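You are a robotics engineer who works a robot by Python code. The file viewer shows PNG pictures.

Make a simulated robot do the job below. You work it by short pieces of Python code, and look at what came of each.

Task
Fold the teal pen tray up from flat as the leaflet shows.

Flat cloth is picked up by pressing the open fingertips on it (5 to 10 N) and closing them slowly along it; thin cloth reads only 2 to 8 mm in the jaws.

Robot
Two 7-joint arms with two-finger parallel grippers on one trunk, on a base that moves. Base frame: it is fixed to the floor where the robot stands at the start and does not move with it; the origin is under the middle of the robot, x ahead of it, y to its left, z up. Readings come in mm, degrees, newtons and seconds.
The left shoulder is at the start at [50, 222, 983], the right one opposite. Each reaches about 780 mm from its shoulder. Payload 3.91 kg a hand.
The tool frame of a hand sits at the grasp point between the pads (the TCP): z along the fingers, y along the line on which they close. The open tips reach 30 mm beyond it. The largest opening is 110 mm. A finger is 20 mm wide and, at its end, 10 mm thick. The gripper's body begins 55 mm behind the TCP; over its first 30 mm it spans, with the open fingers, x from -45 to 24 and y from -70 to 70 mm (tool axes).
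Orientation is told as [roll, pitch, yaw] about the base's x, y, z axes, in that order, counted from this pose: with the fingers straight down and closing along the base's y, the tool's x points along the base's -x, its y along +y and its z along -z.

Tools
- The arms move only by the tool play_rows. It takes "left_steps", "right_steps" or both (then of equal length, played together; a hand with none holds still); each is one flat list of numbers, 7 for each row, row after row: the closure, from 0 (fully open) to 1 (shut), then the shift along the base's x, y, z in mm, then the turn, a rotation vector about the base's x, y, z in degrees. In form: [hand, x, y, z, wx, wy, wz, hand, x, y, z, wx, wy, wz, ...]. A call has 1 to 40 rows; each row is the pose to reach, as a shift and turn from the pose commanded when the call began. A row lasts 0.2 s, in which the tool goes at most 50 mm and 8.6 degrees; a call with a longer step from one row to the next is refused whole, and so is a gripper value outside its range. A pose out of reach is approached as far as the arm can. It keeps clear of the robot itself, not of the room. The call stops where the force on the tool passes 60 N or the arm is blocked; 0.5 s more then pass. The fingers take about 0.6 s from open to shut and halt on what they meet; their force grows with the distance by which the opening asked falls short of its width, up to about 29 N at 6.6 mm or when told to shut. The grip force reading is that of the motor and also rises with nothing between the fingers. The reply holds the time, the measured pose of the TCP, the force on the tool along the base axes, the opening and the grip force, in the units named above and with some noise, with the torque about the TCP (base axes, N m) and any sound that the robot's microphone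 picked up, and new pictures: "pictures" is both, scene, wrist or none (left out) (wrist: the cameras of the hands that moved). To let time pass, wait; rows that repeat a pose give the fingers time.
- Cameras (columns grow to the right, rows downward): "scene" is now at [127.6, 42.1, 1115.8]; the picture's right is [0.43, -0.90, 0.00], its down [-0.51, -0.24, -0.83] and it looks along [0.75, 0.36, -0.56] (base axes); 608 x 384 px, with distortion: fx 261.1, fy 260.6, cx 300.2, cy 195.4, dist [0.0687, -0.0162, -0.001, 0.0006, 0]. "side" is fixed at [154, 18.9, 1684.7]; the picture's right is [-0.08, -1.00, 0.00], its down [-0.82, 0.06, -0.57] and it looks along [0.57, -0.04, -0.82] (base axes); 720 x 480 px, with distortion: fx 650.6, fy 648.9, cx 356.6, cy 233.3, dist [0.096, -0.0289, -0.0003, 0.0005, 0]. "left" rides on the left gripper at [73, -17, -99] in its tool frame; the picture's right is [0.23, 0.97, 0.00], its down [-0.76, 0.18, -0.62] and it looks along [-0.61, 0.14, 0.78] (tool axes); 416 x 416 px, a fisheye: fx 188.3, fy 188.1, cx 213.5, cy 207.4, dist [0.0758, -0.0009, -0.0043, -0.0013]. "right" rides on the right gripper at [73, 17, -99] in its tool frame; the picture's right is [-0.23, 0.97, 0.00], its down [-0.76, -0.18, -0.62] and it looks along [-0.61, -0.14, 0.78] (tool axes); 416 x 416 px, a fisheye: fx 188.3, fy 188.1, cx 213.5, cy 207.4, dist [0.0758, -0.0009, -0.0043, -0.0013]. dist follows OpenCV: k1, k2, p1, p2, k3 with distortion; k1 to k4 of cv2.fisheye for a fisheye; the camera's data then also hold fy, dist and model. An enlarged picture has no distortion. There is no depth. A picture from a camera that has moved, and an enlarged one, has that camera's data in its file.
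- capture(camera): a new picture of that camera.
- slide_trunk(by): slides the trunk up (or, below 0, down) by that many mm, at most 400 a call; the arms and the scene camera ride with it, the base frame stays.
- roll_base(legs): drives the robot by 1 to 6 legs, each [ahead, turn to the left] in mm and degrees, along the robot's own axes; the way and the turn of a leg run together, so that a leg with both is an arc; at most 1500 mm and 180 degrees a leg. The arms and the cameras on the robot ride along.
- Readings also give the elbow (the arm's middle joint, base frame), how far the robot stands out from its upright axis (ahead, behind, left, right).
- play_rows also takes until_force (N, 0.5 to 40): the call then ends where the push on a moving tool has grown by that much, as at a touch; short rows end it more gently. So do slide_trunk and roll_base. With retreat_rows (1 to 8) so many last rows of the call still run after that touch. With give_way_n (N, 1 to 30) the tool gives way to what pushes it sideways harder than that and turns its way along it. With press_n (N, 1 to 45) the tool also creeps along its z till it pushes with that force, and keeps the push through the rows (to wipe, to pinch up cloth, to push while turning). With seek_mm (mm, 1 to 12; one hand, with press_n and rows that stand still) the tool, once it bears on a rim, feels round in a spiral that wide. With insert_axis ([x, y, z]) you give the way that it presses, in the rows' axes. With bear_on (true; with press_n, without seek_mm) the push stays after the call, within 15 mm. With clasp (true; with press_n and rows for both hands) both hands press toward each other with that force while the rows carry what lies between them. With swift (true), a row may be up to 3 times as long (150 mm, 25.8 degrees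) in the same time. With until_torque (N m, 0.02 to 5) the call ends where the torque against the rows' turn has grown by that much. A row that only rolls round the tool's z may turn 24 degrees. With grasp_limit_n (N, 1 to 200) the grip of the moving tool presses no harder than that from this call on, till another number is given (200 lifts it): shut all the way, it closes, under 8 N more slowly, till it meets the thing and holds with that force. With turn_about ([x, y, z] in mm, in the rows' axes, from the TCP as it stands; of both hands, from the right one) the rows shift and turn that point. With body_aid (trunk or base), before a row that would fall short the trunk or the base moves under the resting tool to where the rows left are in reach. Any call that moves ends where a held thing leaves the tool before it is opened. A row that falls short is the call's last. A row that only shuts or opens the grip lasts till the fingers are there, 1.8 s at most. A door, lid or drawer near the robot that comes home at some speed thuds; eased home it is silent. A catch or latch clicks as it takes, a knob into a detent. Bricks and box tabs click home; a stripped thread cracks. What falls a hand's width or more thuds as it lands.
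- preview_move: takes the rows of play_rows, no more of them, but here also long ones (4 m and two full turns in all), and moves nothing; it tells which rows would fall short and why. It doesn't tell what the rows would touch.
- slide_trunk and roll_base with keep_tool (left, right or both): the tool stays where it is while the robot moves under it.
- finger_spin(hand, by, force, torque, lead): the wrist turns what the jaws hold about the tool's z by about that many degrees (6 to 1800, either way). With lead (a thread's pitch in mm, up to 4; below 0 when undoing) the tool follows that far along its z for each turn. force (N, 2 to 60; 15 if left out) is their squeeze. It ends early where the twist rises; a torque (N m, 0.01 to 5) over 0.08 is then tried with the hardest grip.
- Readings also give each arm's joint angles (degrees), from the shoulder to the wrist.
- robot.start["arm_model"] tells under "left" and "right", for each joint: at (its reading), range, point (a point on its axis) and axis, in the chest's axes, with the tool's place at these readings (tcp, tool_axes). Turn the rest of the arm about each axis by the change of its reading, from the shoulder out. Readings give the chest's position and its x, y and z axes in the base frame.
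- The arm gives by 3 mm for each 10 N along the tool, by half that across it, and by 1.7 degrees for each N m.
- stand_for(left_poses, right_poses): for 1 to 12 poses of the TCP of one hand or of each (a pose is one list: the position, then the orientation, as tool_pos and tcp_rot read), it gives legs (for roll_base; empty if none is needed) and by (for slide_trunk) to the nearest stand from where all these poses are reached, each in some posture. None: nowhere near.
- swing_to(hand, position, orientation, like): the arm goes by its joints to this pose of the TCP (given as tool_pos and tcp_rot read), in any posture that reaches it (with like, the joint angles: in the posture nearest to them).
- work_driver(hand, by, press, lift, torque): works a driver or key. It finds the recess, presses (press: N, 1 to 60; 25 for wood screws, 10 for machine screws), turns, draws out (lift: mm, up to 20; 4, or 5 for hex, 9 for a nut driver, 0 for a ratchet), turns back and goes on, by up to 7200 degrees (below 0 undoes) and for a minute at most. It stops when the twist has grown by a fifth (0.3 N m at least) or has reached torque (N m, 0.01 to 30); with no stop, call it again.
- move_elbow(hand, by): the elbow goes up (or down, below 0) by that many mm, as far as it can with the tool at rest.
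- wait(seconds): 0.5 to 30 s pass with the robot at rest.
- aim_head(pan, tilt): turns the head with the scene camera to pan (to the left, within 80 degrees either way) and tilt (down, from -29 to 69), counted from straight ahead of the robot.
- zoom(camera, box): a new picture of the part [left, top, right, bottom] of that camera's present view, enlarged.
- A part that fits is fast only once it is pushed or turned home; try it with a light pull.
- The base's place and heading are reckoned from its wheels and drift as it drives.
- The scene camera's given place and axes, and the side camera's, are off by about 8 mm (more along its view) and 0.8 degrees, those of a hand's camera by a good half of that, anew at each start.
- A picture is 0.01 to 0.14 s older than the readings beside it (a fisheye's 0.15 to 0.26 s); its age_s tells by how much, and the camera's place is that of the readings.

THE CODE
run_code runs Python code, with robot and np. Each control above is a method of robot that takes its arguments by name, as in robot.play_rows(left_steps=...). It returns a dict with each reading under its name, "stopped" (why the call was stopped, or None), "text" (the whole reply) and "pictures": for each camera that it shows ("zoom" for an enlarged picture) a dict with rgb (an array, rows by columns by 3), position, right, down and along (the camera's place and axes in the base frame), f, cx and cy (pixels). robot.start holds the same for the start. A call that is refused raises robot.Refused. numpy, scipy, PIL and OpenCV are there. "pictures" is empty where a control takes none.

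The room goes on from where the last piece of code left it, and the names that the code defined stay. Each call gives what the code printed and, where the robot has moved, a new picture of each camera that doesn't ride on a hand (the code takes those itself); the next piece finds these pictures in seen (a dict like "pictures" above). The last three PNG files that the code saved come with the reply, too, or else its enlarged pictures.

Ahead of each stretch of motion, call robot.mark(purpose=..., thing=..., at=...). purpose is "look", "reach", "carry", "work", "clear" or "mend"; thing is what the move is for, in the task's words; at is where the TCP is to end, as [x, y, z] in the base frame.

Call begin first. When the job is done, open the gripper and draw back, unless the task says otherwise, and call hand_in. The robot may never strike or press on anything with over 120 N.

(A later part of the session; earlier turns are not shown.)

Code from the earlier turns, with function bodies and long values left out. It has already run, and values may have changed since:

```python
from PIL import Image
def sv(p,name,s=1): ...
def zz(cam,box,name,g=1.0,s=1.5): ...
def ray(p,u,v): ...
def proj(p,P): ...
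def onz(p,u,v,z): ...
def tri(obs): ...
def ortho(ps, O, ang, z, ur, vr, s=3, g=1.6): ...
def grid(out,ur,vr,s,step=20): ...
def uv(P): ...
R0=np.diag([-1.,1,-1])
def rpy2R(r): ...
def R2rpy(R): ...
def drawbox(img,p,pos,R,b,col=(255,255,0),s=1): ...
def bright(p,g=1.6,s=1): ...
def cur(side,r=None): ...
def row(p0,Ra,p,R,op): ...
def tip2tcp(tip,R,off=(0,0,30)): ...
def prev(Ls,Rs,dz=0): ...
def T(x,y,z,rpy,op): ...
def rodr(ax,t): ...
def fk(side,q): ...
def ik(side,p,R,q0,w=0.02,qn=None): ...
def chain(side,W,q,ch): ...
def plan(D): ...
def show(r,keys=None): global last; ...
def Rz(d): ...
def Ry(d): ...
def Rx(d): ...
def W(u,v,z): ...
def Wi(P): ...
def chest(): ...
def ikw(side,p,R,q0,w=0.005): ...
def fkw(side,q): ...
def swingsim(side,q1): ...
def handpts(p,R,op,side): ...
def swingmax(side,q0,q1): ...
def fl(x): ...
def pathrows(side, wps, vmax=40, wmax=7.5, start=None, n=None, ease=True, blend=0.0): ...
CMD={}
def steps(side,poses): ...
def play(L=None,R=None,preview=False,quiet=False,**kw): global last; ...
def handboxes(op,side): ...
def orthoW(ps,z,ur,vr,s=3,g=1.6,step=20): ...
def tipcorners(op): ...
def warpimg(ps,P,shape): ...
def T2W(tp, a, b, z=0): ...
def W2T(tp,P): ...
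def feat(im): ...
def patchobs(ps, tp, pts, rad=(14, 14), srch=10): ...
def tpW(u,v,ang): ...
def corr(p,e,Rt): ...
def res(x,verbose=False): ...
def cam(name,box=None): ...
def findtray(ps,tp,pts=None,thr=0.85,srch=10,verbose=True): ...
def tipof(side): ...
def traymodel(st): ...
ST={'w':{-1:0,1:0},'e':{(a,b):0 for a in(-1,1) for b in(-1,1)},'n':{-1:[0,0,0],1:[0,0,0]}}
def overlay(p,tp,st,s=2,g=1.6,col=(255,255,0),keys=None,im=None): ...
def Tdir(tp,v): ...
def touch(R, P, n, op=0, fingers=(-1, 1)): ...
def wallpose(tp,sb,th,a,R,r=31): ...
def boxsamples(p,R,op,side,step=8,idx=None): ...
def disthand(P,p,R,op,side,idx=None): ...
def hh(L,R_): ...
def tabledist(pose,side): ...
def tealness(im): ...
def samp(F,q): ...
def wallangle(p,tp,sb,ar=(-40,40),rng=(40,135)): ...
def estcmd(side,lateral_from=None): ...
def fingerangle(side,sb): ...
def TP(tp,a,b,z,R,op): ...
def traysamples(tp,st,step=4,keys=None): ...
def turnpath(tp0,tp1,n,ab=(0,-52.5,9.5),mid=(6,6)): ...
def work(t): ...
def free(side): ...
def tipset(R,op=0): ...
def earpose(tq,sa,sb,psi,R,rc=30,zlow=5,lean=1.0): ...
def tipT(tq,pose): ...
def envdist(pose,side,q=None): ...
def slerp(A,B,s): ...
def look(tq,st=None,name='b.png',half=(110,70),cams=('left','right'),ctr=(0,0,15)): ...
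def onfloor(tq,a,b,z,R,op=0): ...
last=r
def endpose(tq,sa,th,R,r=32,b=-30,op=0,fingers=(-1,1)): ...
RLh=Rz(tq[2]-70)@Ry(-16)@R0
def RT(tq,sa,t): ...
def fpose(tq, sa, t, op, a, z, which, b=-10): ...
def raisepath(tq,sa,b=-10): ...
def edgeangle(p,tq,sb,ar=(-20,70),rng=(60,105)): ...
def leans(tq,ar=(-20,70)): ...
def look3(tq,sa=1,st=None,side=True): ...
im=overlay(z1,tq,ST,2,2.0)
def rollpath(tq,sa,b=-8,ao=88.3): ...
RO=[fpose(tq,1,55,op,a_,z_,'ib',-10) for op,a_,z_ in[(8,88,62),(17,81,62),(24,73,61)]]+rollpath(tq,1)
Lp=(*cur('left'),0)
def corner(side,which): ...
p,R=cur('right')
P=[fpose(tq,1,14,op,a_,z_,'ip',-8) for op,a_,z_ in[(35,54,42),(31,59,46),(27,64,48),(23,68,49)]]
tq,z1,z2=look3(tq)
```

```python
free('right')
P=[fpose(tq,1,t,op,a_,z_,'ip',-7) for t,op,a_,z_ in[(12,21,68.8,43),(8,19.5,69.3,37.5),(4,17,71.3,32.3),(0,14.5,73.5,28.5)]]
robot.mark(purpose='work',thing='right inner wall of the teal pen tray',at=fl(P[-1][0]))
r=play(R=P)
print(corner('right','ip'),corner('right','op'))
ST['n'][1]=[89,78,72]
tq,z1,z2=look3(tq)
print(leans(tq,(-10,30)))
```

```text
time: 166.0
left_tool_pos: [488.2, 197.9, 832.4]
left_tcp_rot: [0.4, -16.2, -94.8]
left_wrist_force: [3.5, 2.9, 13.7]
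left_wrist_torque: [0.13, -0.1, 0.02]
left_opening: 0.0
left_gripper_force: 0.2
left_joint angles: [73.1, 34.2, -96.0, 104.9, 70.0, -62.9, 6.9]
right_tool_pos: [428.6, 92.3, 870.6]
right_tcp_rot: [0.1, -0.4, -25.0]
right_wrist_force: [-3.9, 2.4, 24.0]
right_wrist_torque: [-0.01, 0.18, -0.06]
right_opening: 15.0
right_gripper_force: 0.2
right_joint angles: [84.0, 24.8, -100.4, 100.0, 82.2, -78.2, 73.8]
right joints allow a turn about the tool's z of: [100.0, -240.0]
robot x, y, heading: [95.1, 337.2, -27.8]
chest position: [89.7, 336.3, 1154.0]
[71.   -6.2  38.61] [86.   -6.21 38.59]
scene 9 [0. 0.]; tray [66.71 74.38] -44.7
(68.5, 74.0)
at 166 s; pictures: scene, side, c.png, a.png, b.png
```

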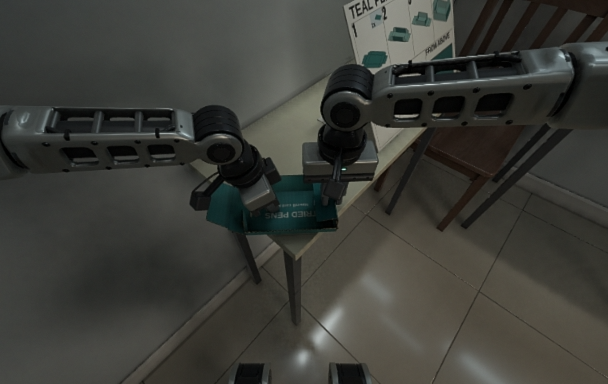

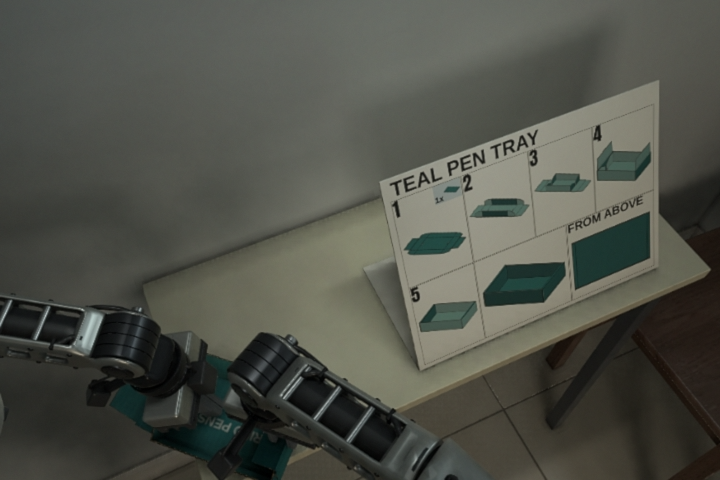

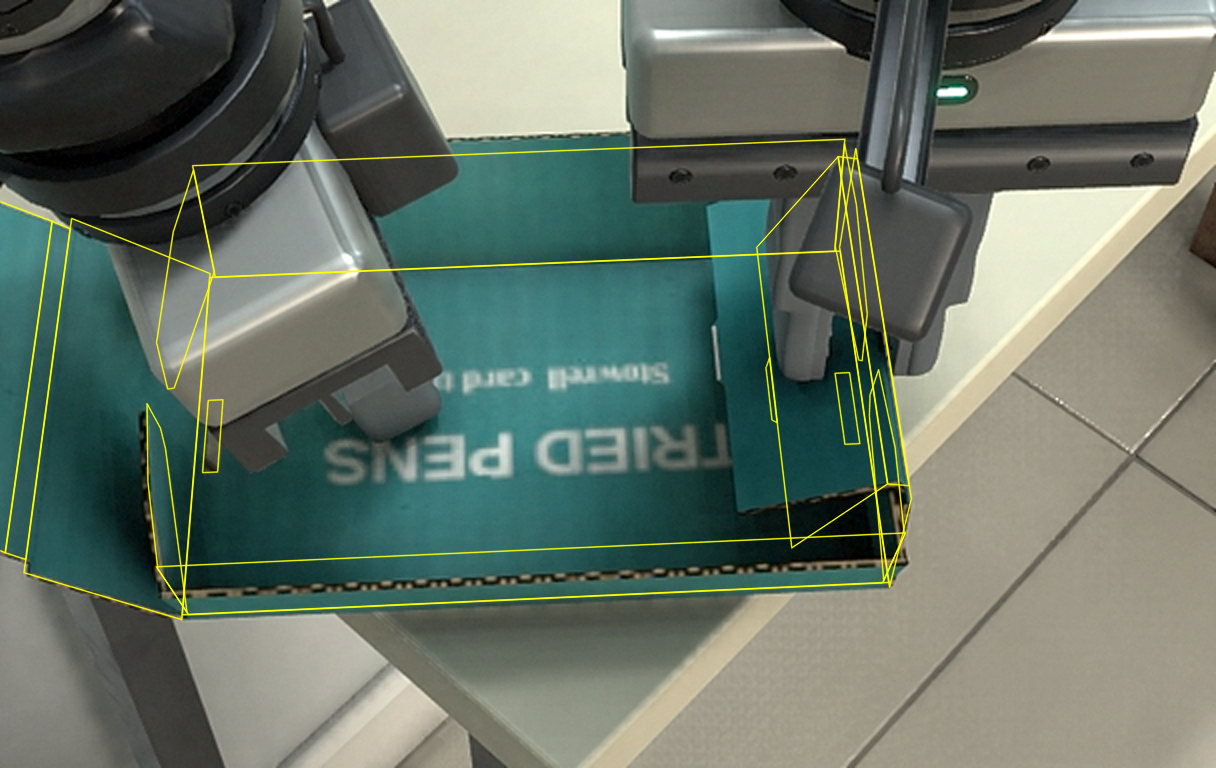

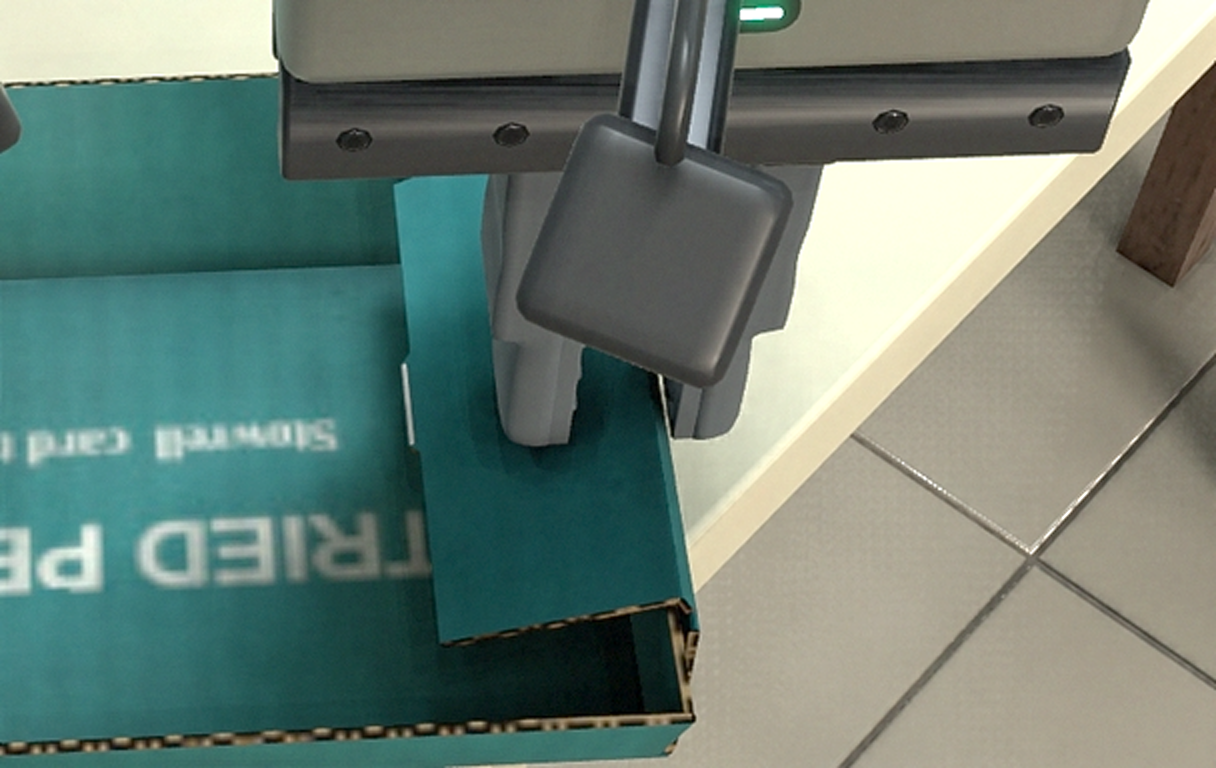

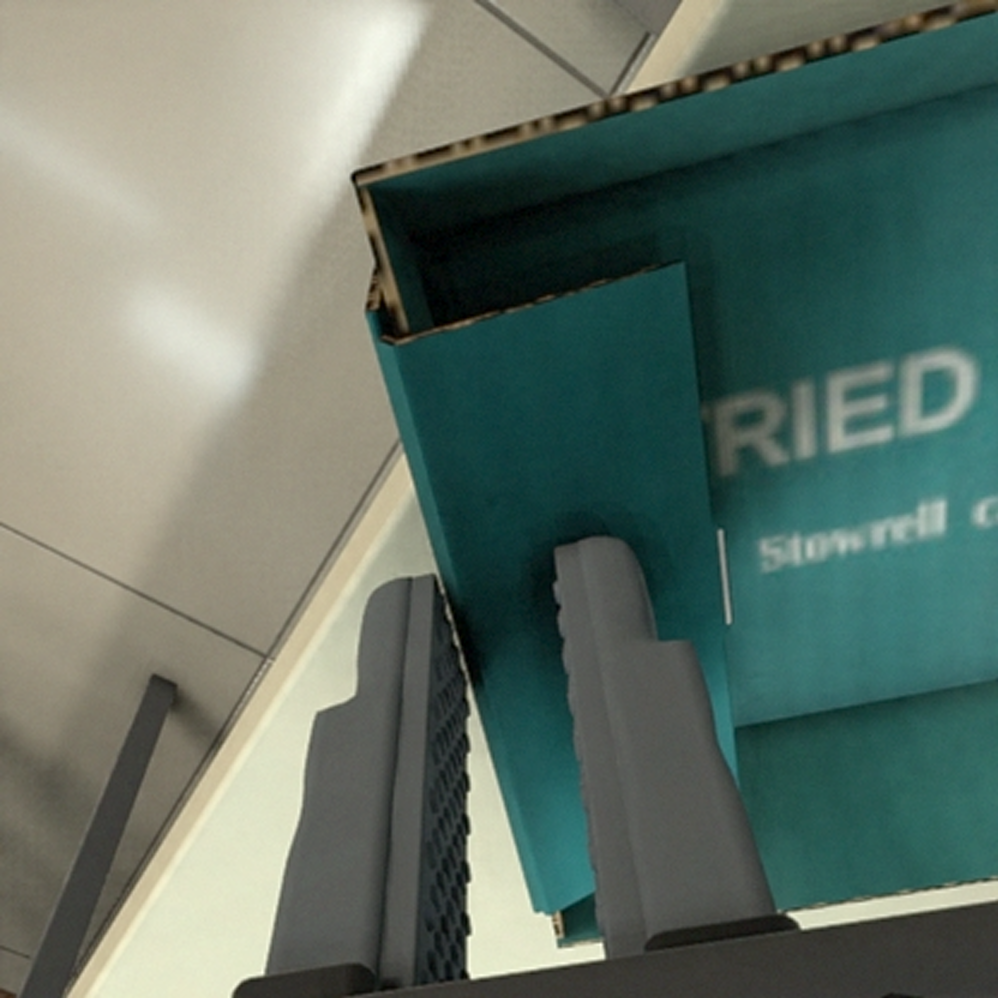

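```python
P=[fpose(tq,1,t,op,a_,z_,'ip',-7) for t,op,a_,z_ in[(0,15,72.5,36),(0,15,71,40.5),(0,22,70,41),(0,22,70,37),(0,22,70.5,34),(0,20,71.5,31)]]
robot.mark(purpose='mend',thing='right inner wall of the teal pen tray',at=fl(P[-1][0]))
r=play(R=P[:3],quiet=True);print(r['right_wrist_force'],corner('right','ip'),corner('right','op'))
r=play(R=P[3:],until_force=10)
print(corner('right','ip'),corner('right','op'))
ST['n'][1]=[89,72,65]
tq,z1,z2=look3(tq)
print(leans(tq,(-10,30)))
```

```text
[0.2, 0.6, 1.9] [70.24 -6.15 40.98] [92.34 -6.17 41.02]
time: 168.3
left_tool_pos: [488.2, 197.6, 832.4]
left_tcp_rot: [0.2, -16.2, -94.8]
left_wrist_force: [1.0, 3.9, 15.3]
left_wrist_torque: [0.14, -0.04, 0.04]
left_opening: 0.0
left_gripper_force: 0.1
left_joint angles: [73.2, 34.2, -96.0, 105.0, 70.2, -63.0, 6.9]
right_tool_pos: [427.8, 91.6, 865.6]
right_tcp_rot: [0.3, -0.3, -24.8]
right_wrist_force: [0.7, 2.7, 8.2]
right_wrist_torque: [0.15, -0.07, -0.03]
right_opening: 20.6
right_gripper_force: 1.2
right_joint angles: [83.6, 25.3, -100.3, 100.1, 81.7, -77.9, 73.4]
right joints allow a turn about the tool's z of: [100.0, -240.0]
robot x, y, heading: [95.2, 337.2, -27.8]
chest position: [91.0, 337.5, 1151.7]
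[69.06 -6.71 33.65] [89.66 -6.66 33.55]
scene 9 [0.3 0. ]; tray [66.95 74.15] -44.7
(68.5, 74.0)
at 168 s; pictures: scene, side, c.png, a.png, b.png
```

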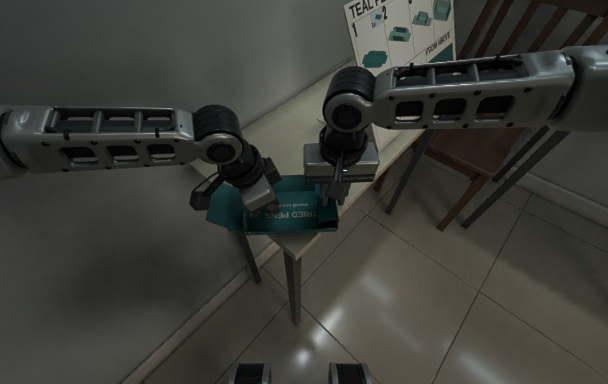

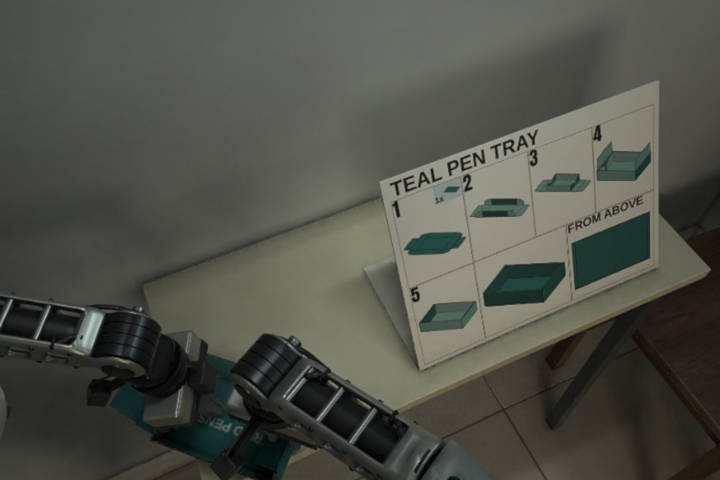

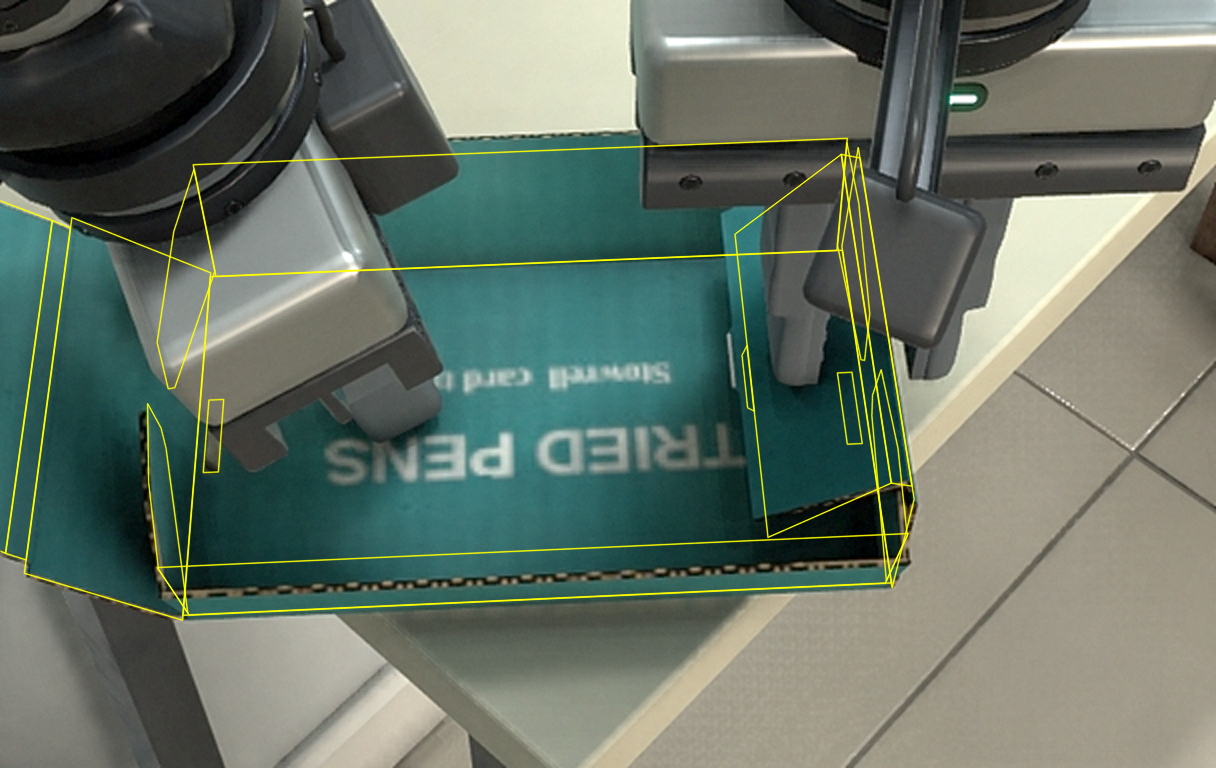

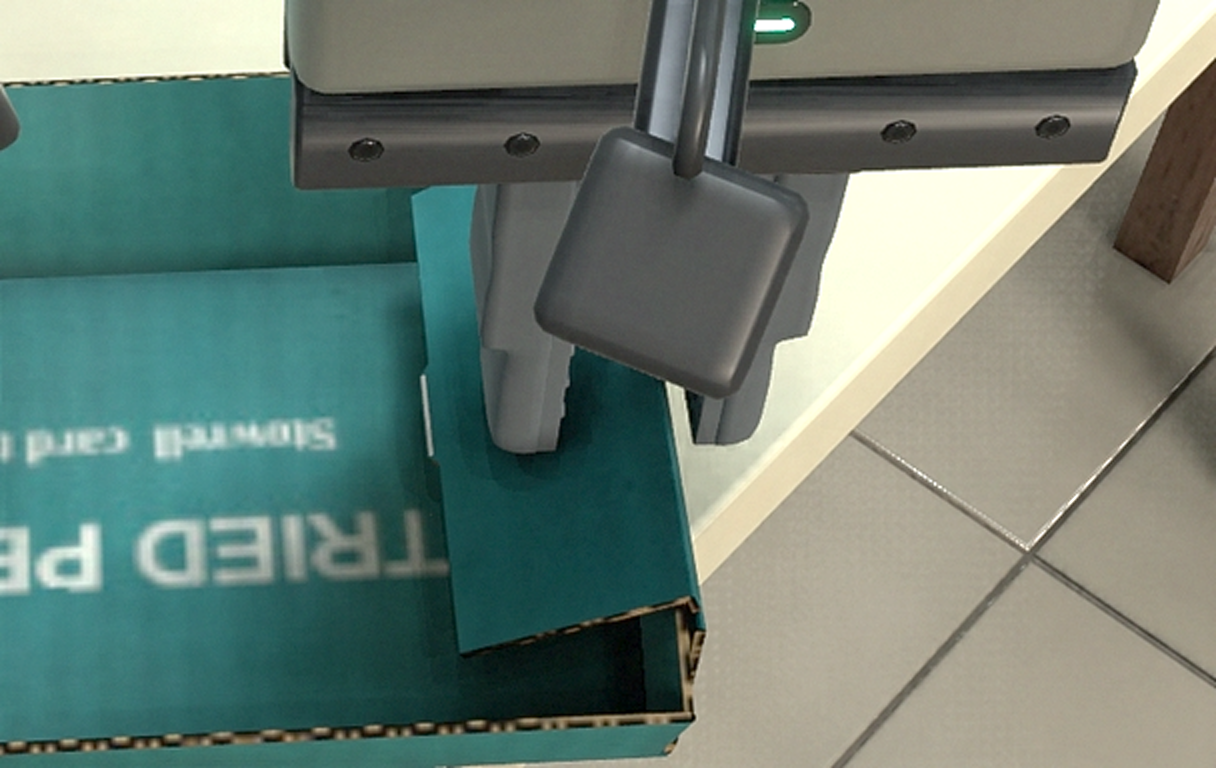

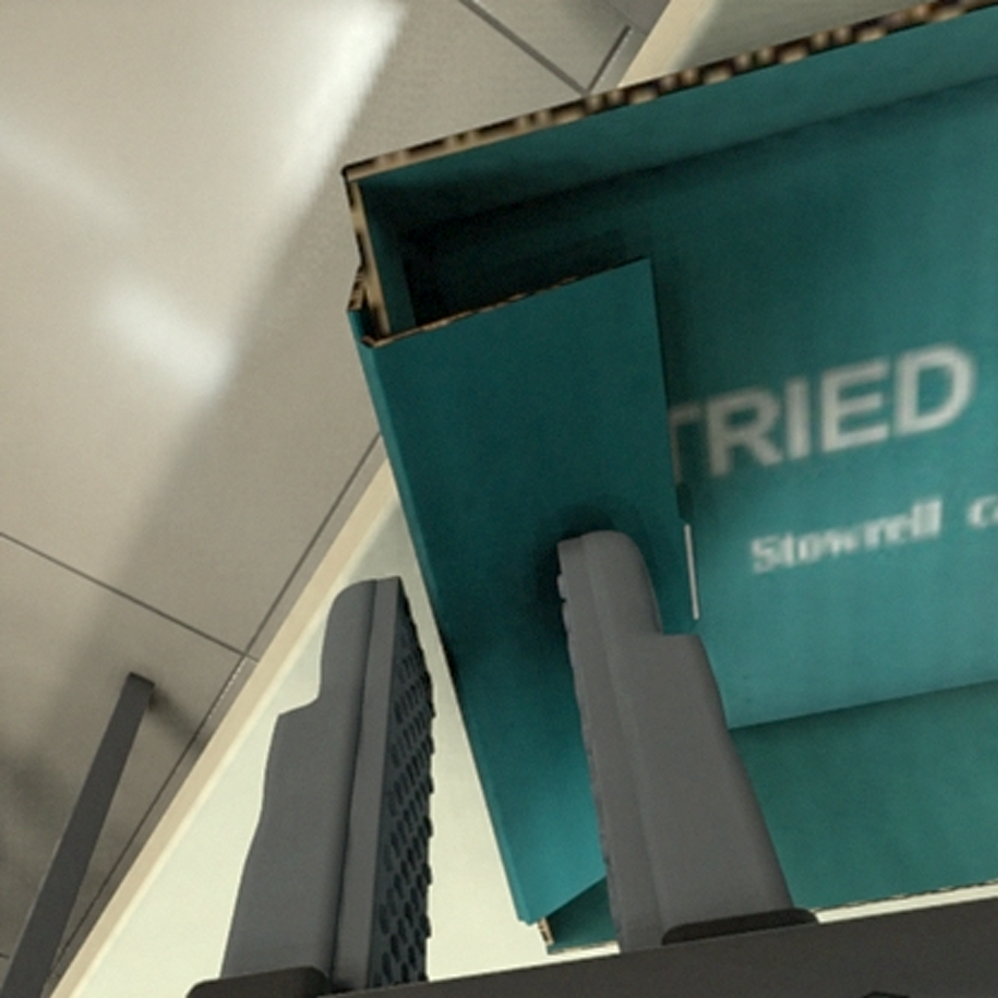

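```python
ST['w']={-1:68.5,1:74};ST['n'][1]=[89,42,70]
c=CMD['right'];print(tipT(tq,(*c,0)))
Rr=[fpose(tq,1,0,20,a_,z_,'ip',-7) for a_,z_ in[(70.5,35),(70,38.5)]]
RV=Rz(tq[2]-90)@R0
Ls=(estcmd('left')[0]*0.5+CMD['left'][0]*0.5,CMD['left'][1],0);print(estcmd('left')[0]-CMD['left'][0]);CMD['left']=Ls[:2]
tl=tipT(tq,(*cur('left'),0));print(tl)
Lr=pathrows('left',[onfloor(tq,tl[0]-1,tl[1]+1,18,RLh),TP(tq,-38,24,52,slerp(RLh,RV,.5),20),TP(tq,-40,50,54,RV,36),TP(tq,-40,54,40,RV,36),TP(tq,-40,53,9,RV,36)],vmax=17,start=Ls)
TSm=traysamples(tq,ST,3,keys=lambda k:k!='floor')
print([round(disthand(TSm,*l,'left')) for l in Lr],[round(hh(l,Rr[-1])) for l in Lr],min(envdist(l,'left')[0] for l in Lr))
play(L=Lr,R=Rr,preview=True)
```

```text
[81.17 -7.   31.  ]
[ 2.65 -2.53  0.8 ]
[-34.58   6.18   1.59]
[33, 34, 31, 24, 18, 15, 11, 9, 9, 9] [37, 35, 30, 27, 24, 21, 24, 25, 25, 24] 134
preview 10 every row is in reach
at 168 s; pictures: scene, side
```

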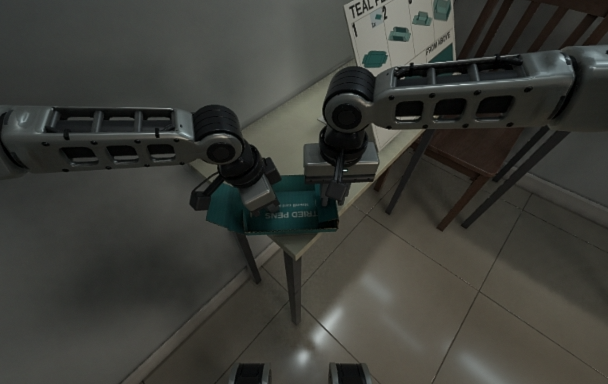

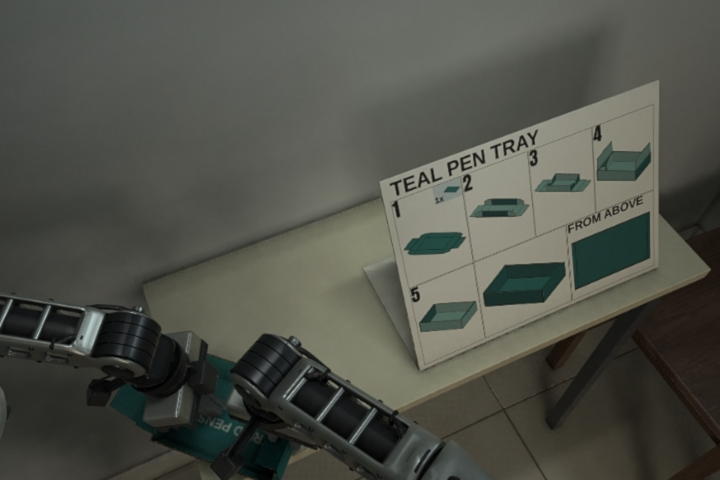

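```python
robot.mark(purpose='mend',thing='far long wall of the teal pen tray',at=fl(Lr[-1][0]))
r=play(L=Lr,R=Rr)
tq,PIC=look(tq,half=(80,50),ctr=(10,0,20),cams=('left','right'))
print(tipT(tq,(*cur('left'),0)),corner('right','ip'),corner('right','op'),leans(tq,(0,30)))
Image.fromarray(overlay(PIC['left'],tq,ST,2.5,1.5)).save('a.png')
```

```text
time: 171.4
left_tool_pos: [532.1, 175.5, 840.8]
left_tcp_rot: [-0.3, -0.1, -115.1]
left_wrist_force: [-0.7, -0.4, -0.2]
left_wrist_torque: [-0.04, 0.0, -0.01]
left_opening: 36.1
left_gripper_force: 0.1
left_joint angles: [79.0, 20.7, -98.1, 84.1, 81.0, -77.1, -22.3]
right_tool_pos: [427.2, 91.0, 870.6]
right_tcp_rot: [-0.2, -0.1, -24.9]
right_wrist_force: [0.0, -0.1, 1.7]
right_wrist_torque: [-0.03, -0.02, 0.01]
right_opening: 20.3
right_gripper_force: 0.1
right_joint angles: [83.6, 25.0, -100.3, 100.2, 81.9, -78.4, 73.7]
left joints allow a turn about the tool's z of: [150.0, -220.0]
right joints allow a turn about the tool's z of: [100.0, -240.0]
robot x, y, heading: [95.2, 337.2, -27.8]
chest position: [93.0, 336.3, 1156.2]
scene 13 [ 1.3 -0.7]; left 6 [ 1.8 -2.3]; right 12 [ 0.3 -0.3]; tray [67.15 73.05] -44.2
[-41.34  53.13   8.8 ] [68.97 -6.98 38.56] [89.27 -7.12 38.64] (68.5, 74.0)
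at 172 s; pictures: scene, side, b.png, a.png
```

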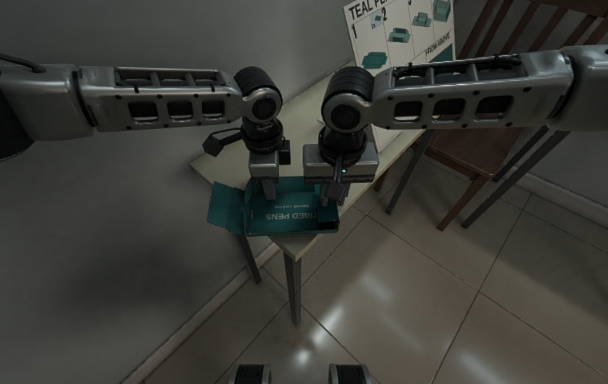

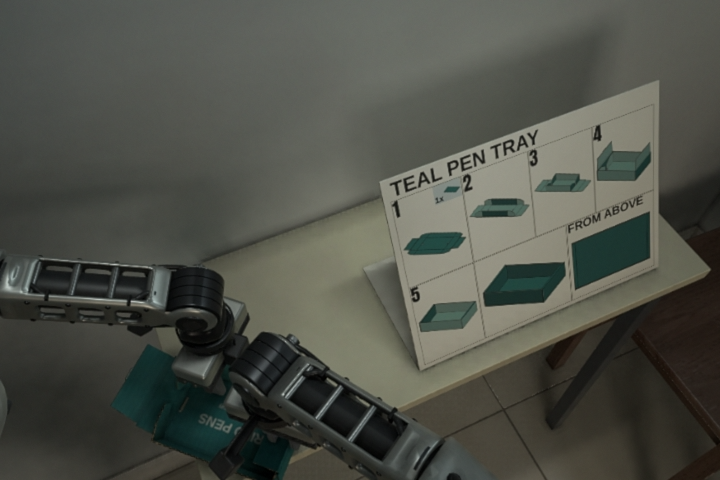

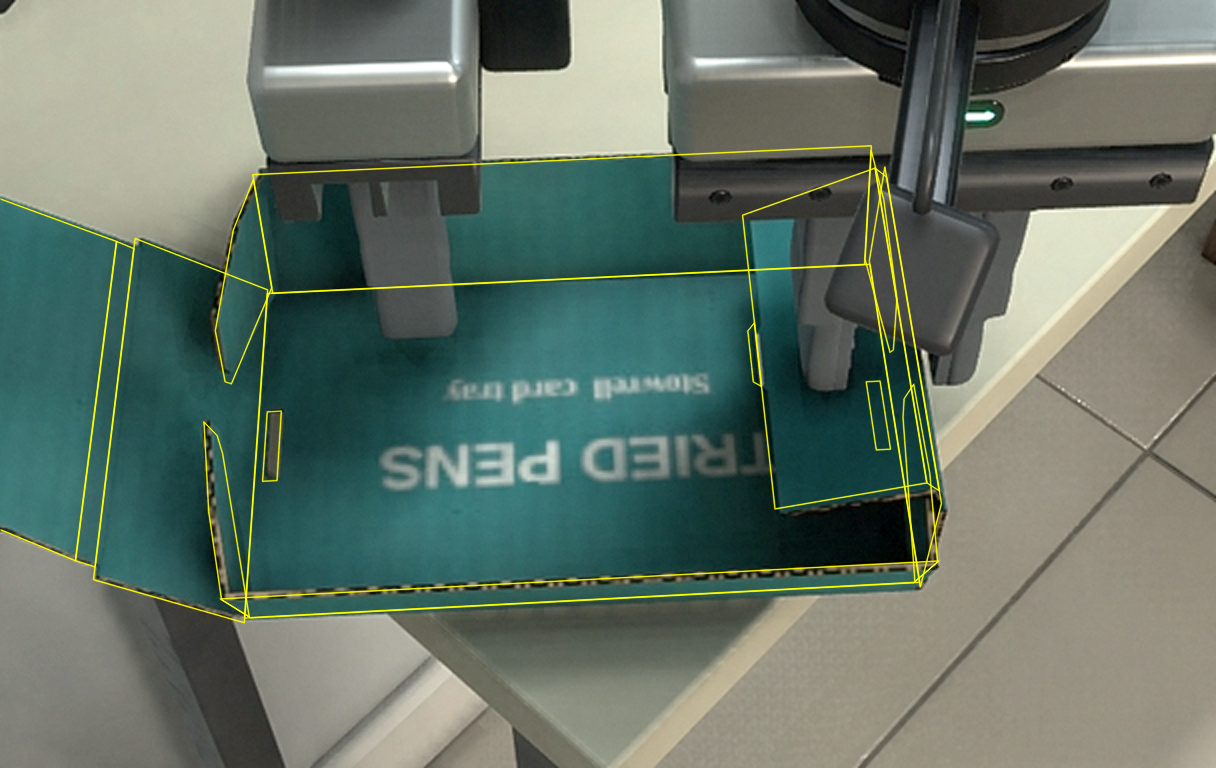

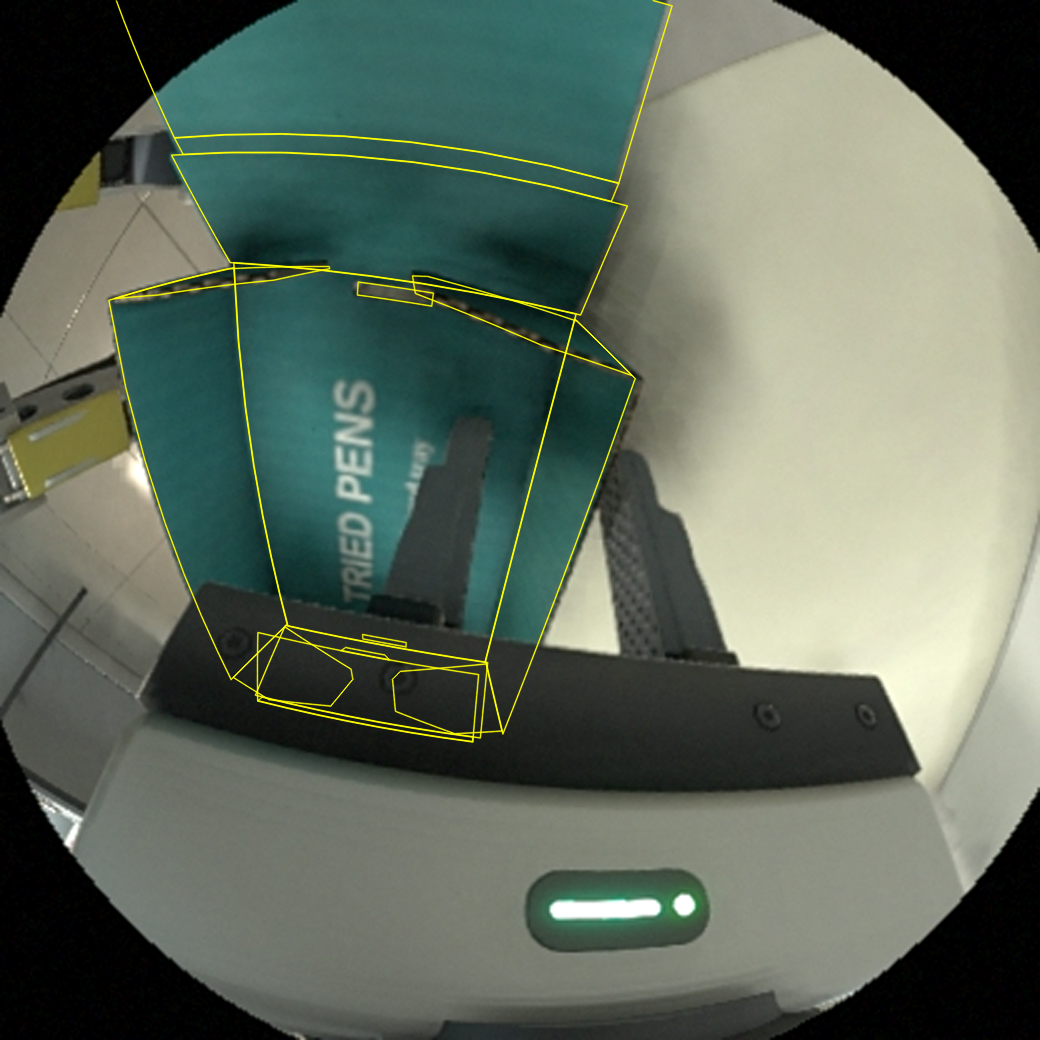

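```python
tq=tpW(67.2,73.2,-44.7)
free('left')
RVf=Rz(tq[2])@Ry(-1.5)@Rz(-90)@R0
r=play(L=[TP(tq,-41,51.8,8.5,RVf,28),TP(tq,-41,51.5,8.5,RVf,0)],grasp_limit_n=15)
tq,PIC=look(tq,half=(80,50),ctr=(10,0,20),cams=('left','right'))
print(tipT(tq,(*cur('left'),0)),corner('right','ip'),corner('right','op'),leans(tq,(0,30)))
Image.fromarray(bright(PIC['right'],1.5,2.5)).save('a.png')
```

```text
time: 173.2
left_tool_pos: [529.7, 174.0, 841.2]
left_tcp_rot: [1.7, 0.1, -115.1]
left_wrist_force: [-1.5, -0.2, 0.0]
left_wrist_torque: [0.01, 0.04, -0.03]
left_opening: 1.5
left_gripper_force: 14.2
left_joint angles: [79.2, 20.9, -98.5, 86.1, 79.0, -76.6, -20.1]
right_tool_pos: [427.5, 91.2, 870.8]
right_tcp_rot: [-0.1, -0.1, -24.9]
right_wrist_force: [0.6, 1.2, 1.6]
right_wrist_torque: [0.04, -0.05, 0.04]
right_opening: 20.2
right_gripper_force: 0.7
right_joint angles: [83.6, 24.9, -100.2, 100.1, 81.9, -78.4, 73.7]
left joints allow a turn about the tool's z of: [150.0, -220.0]
robot x, y, heading: [95.1, 337.2, -27.8]
chest position: [93.0, 336.3, 1156.2]
scene 13 [-0.3  1.7]; left 12 [-0.3 -3. ]; right 12 [-1.5  2. ]; tray [67.44 75.24] -44.9
[-38.39  50.37   9.21] [70.08 -7.69 38.78] [90.28 -7.58 38.82] (68.5, 95.0)
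at 173 s; pictures: scene, side, b.png, a.png
```

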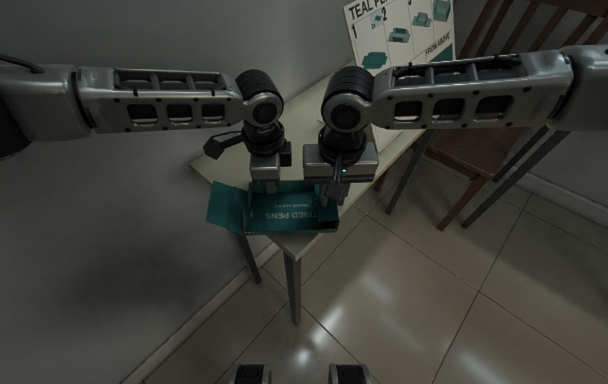

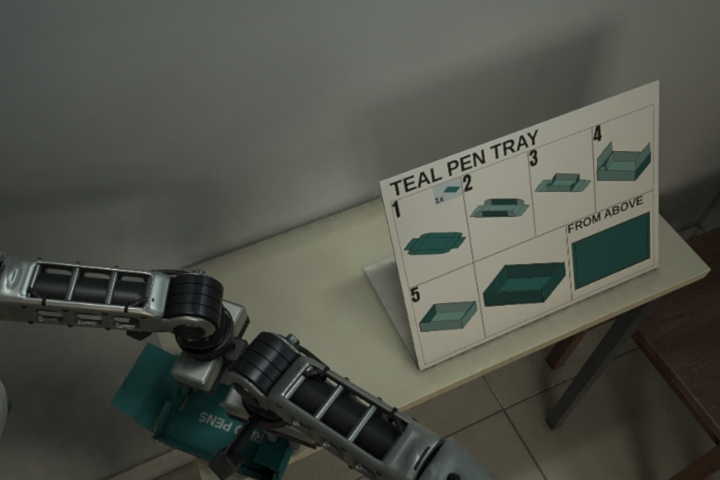

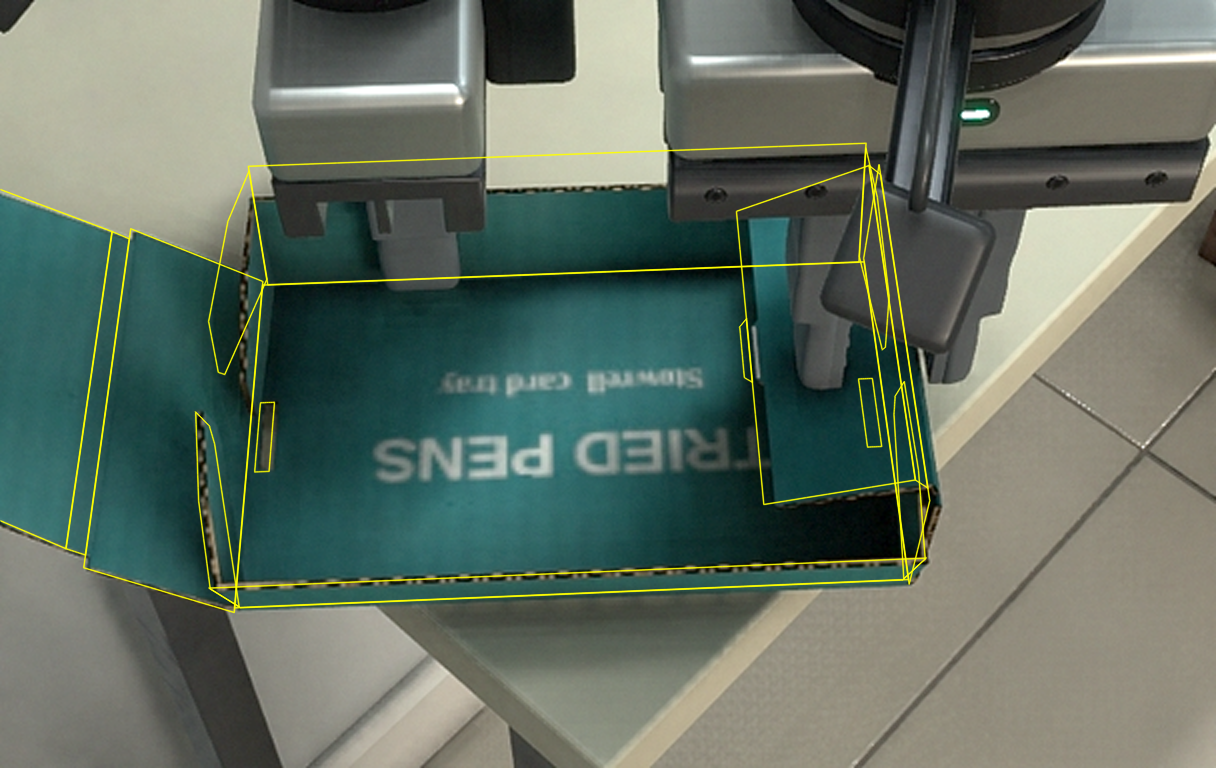

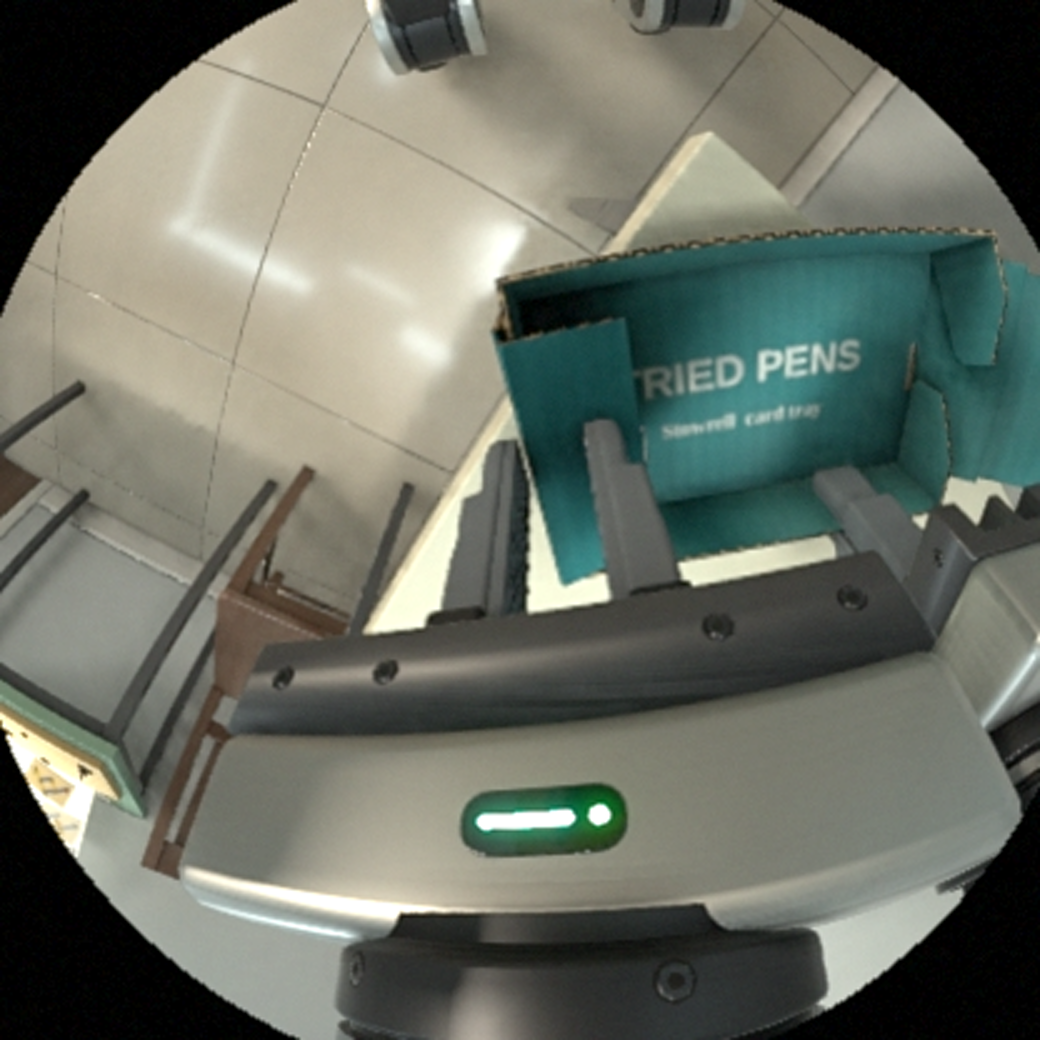

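```python
r=robot.wait(seconds=6);last=r
s0=free('left');ST['w'][1]=84
Lr=[(s0[0],s0[1],24)]+pathrows('left',[TP(tq,-39,51,52,RV,24),TP(tq,-40,20,56,RV,30),TP(tq,-42,-50,55,RV,42),TP(tq,-42,-55,40,RV,42),TP(tq,-42,-54,9,RV,42)],vmax=22,start=(s0[0],s0[1],24))
TSm=traysamples(tq,ST,3,keys=lambda k:k!='floor');Rp=(*cur('right'),20)
print([round(disthand(TSm,*l,'left')) for l in Lr],[round(hh(l,Rp)) for l in Lr])
play(L=Lr,preview=True)
robot.mark(purpose='mend',thing='near long wall of the teal pen tray',at=fl(Lr[-1][0]))
r=play(L=Lr)
tq,PIC=look(tq,half=(80,50),ctr=(10,0,20),cams=('left','right'))
print(tipT(tq,(*cur('left'),0)),corner('right','ip'),corner('right','op'),leans(tq,(0,30)))
Image.fromarray(overlay(PIC['left'],tq,ST,2.5,1.5)).save('a.png')
```

```text
[6, 7, 7, 13, 19, 34, 23, 18, 10, 9, 9] [20, 21, 23, 18, 18, 19, 19, 20, 21, 21, 21]
preview 11 every row is in reach
time: 182.1
left_tool_pos: [439.1, 223.0, 840.4]
left_tcp_rot: [0.0, 0.0, -114.7]
left_wrist_force: [-0.3, 0.4, -0.2]
left_wrist_torque: [0.0, -0.04, 0.0]
left_opening: 41.2
left_gripper_force: 0.1
left_joint angles: [78.6, 26.5, -101.7, 109.5, 74.5, -77.9, -1.3]
right_tool_pos: [427.2, 90.9, 870.8]
right_tcp_rot: [-0.2, 0.0, -24.9]
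right_wrist_force: [0.2, 0.0, 2.0]
right_wrist_torque: [-0.02, -0.03, 0.02]
right_opening: 20.3
right_gripper_force: 0.1
right_joint angles: [83.7, 25.0, -100.2, 100.2, 82.0, -78.5, 73.7]
left joints allow a turn about the tool's z of: [170.0, -180.0]
robot x, y, heading: [95.1, 337.2, -27.8]
chest position: [92.5, 335.9, 1155.3]
scene 5 [1. 0.]; left 1 [-0.3 -1. ]; right 10 [-0.   0.2]; tray [67.64 75.1 ] -45.1
[-44.13 -53.53   8.4 ] [70.27 -7.73 38.76] [90.56 -7.55 38.84] (69.0, 89.0)
at 182 s; pictures: scene, side, b.png, a.png
```

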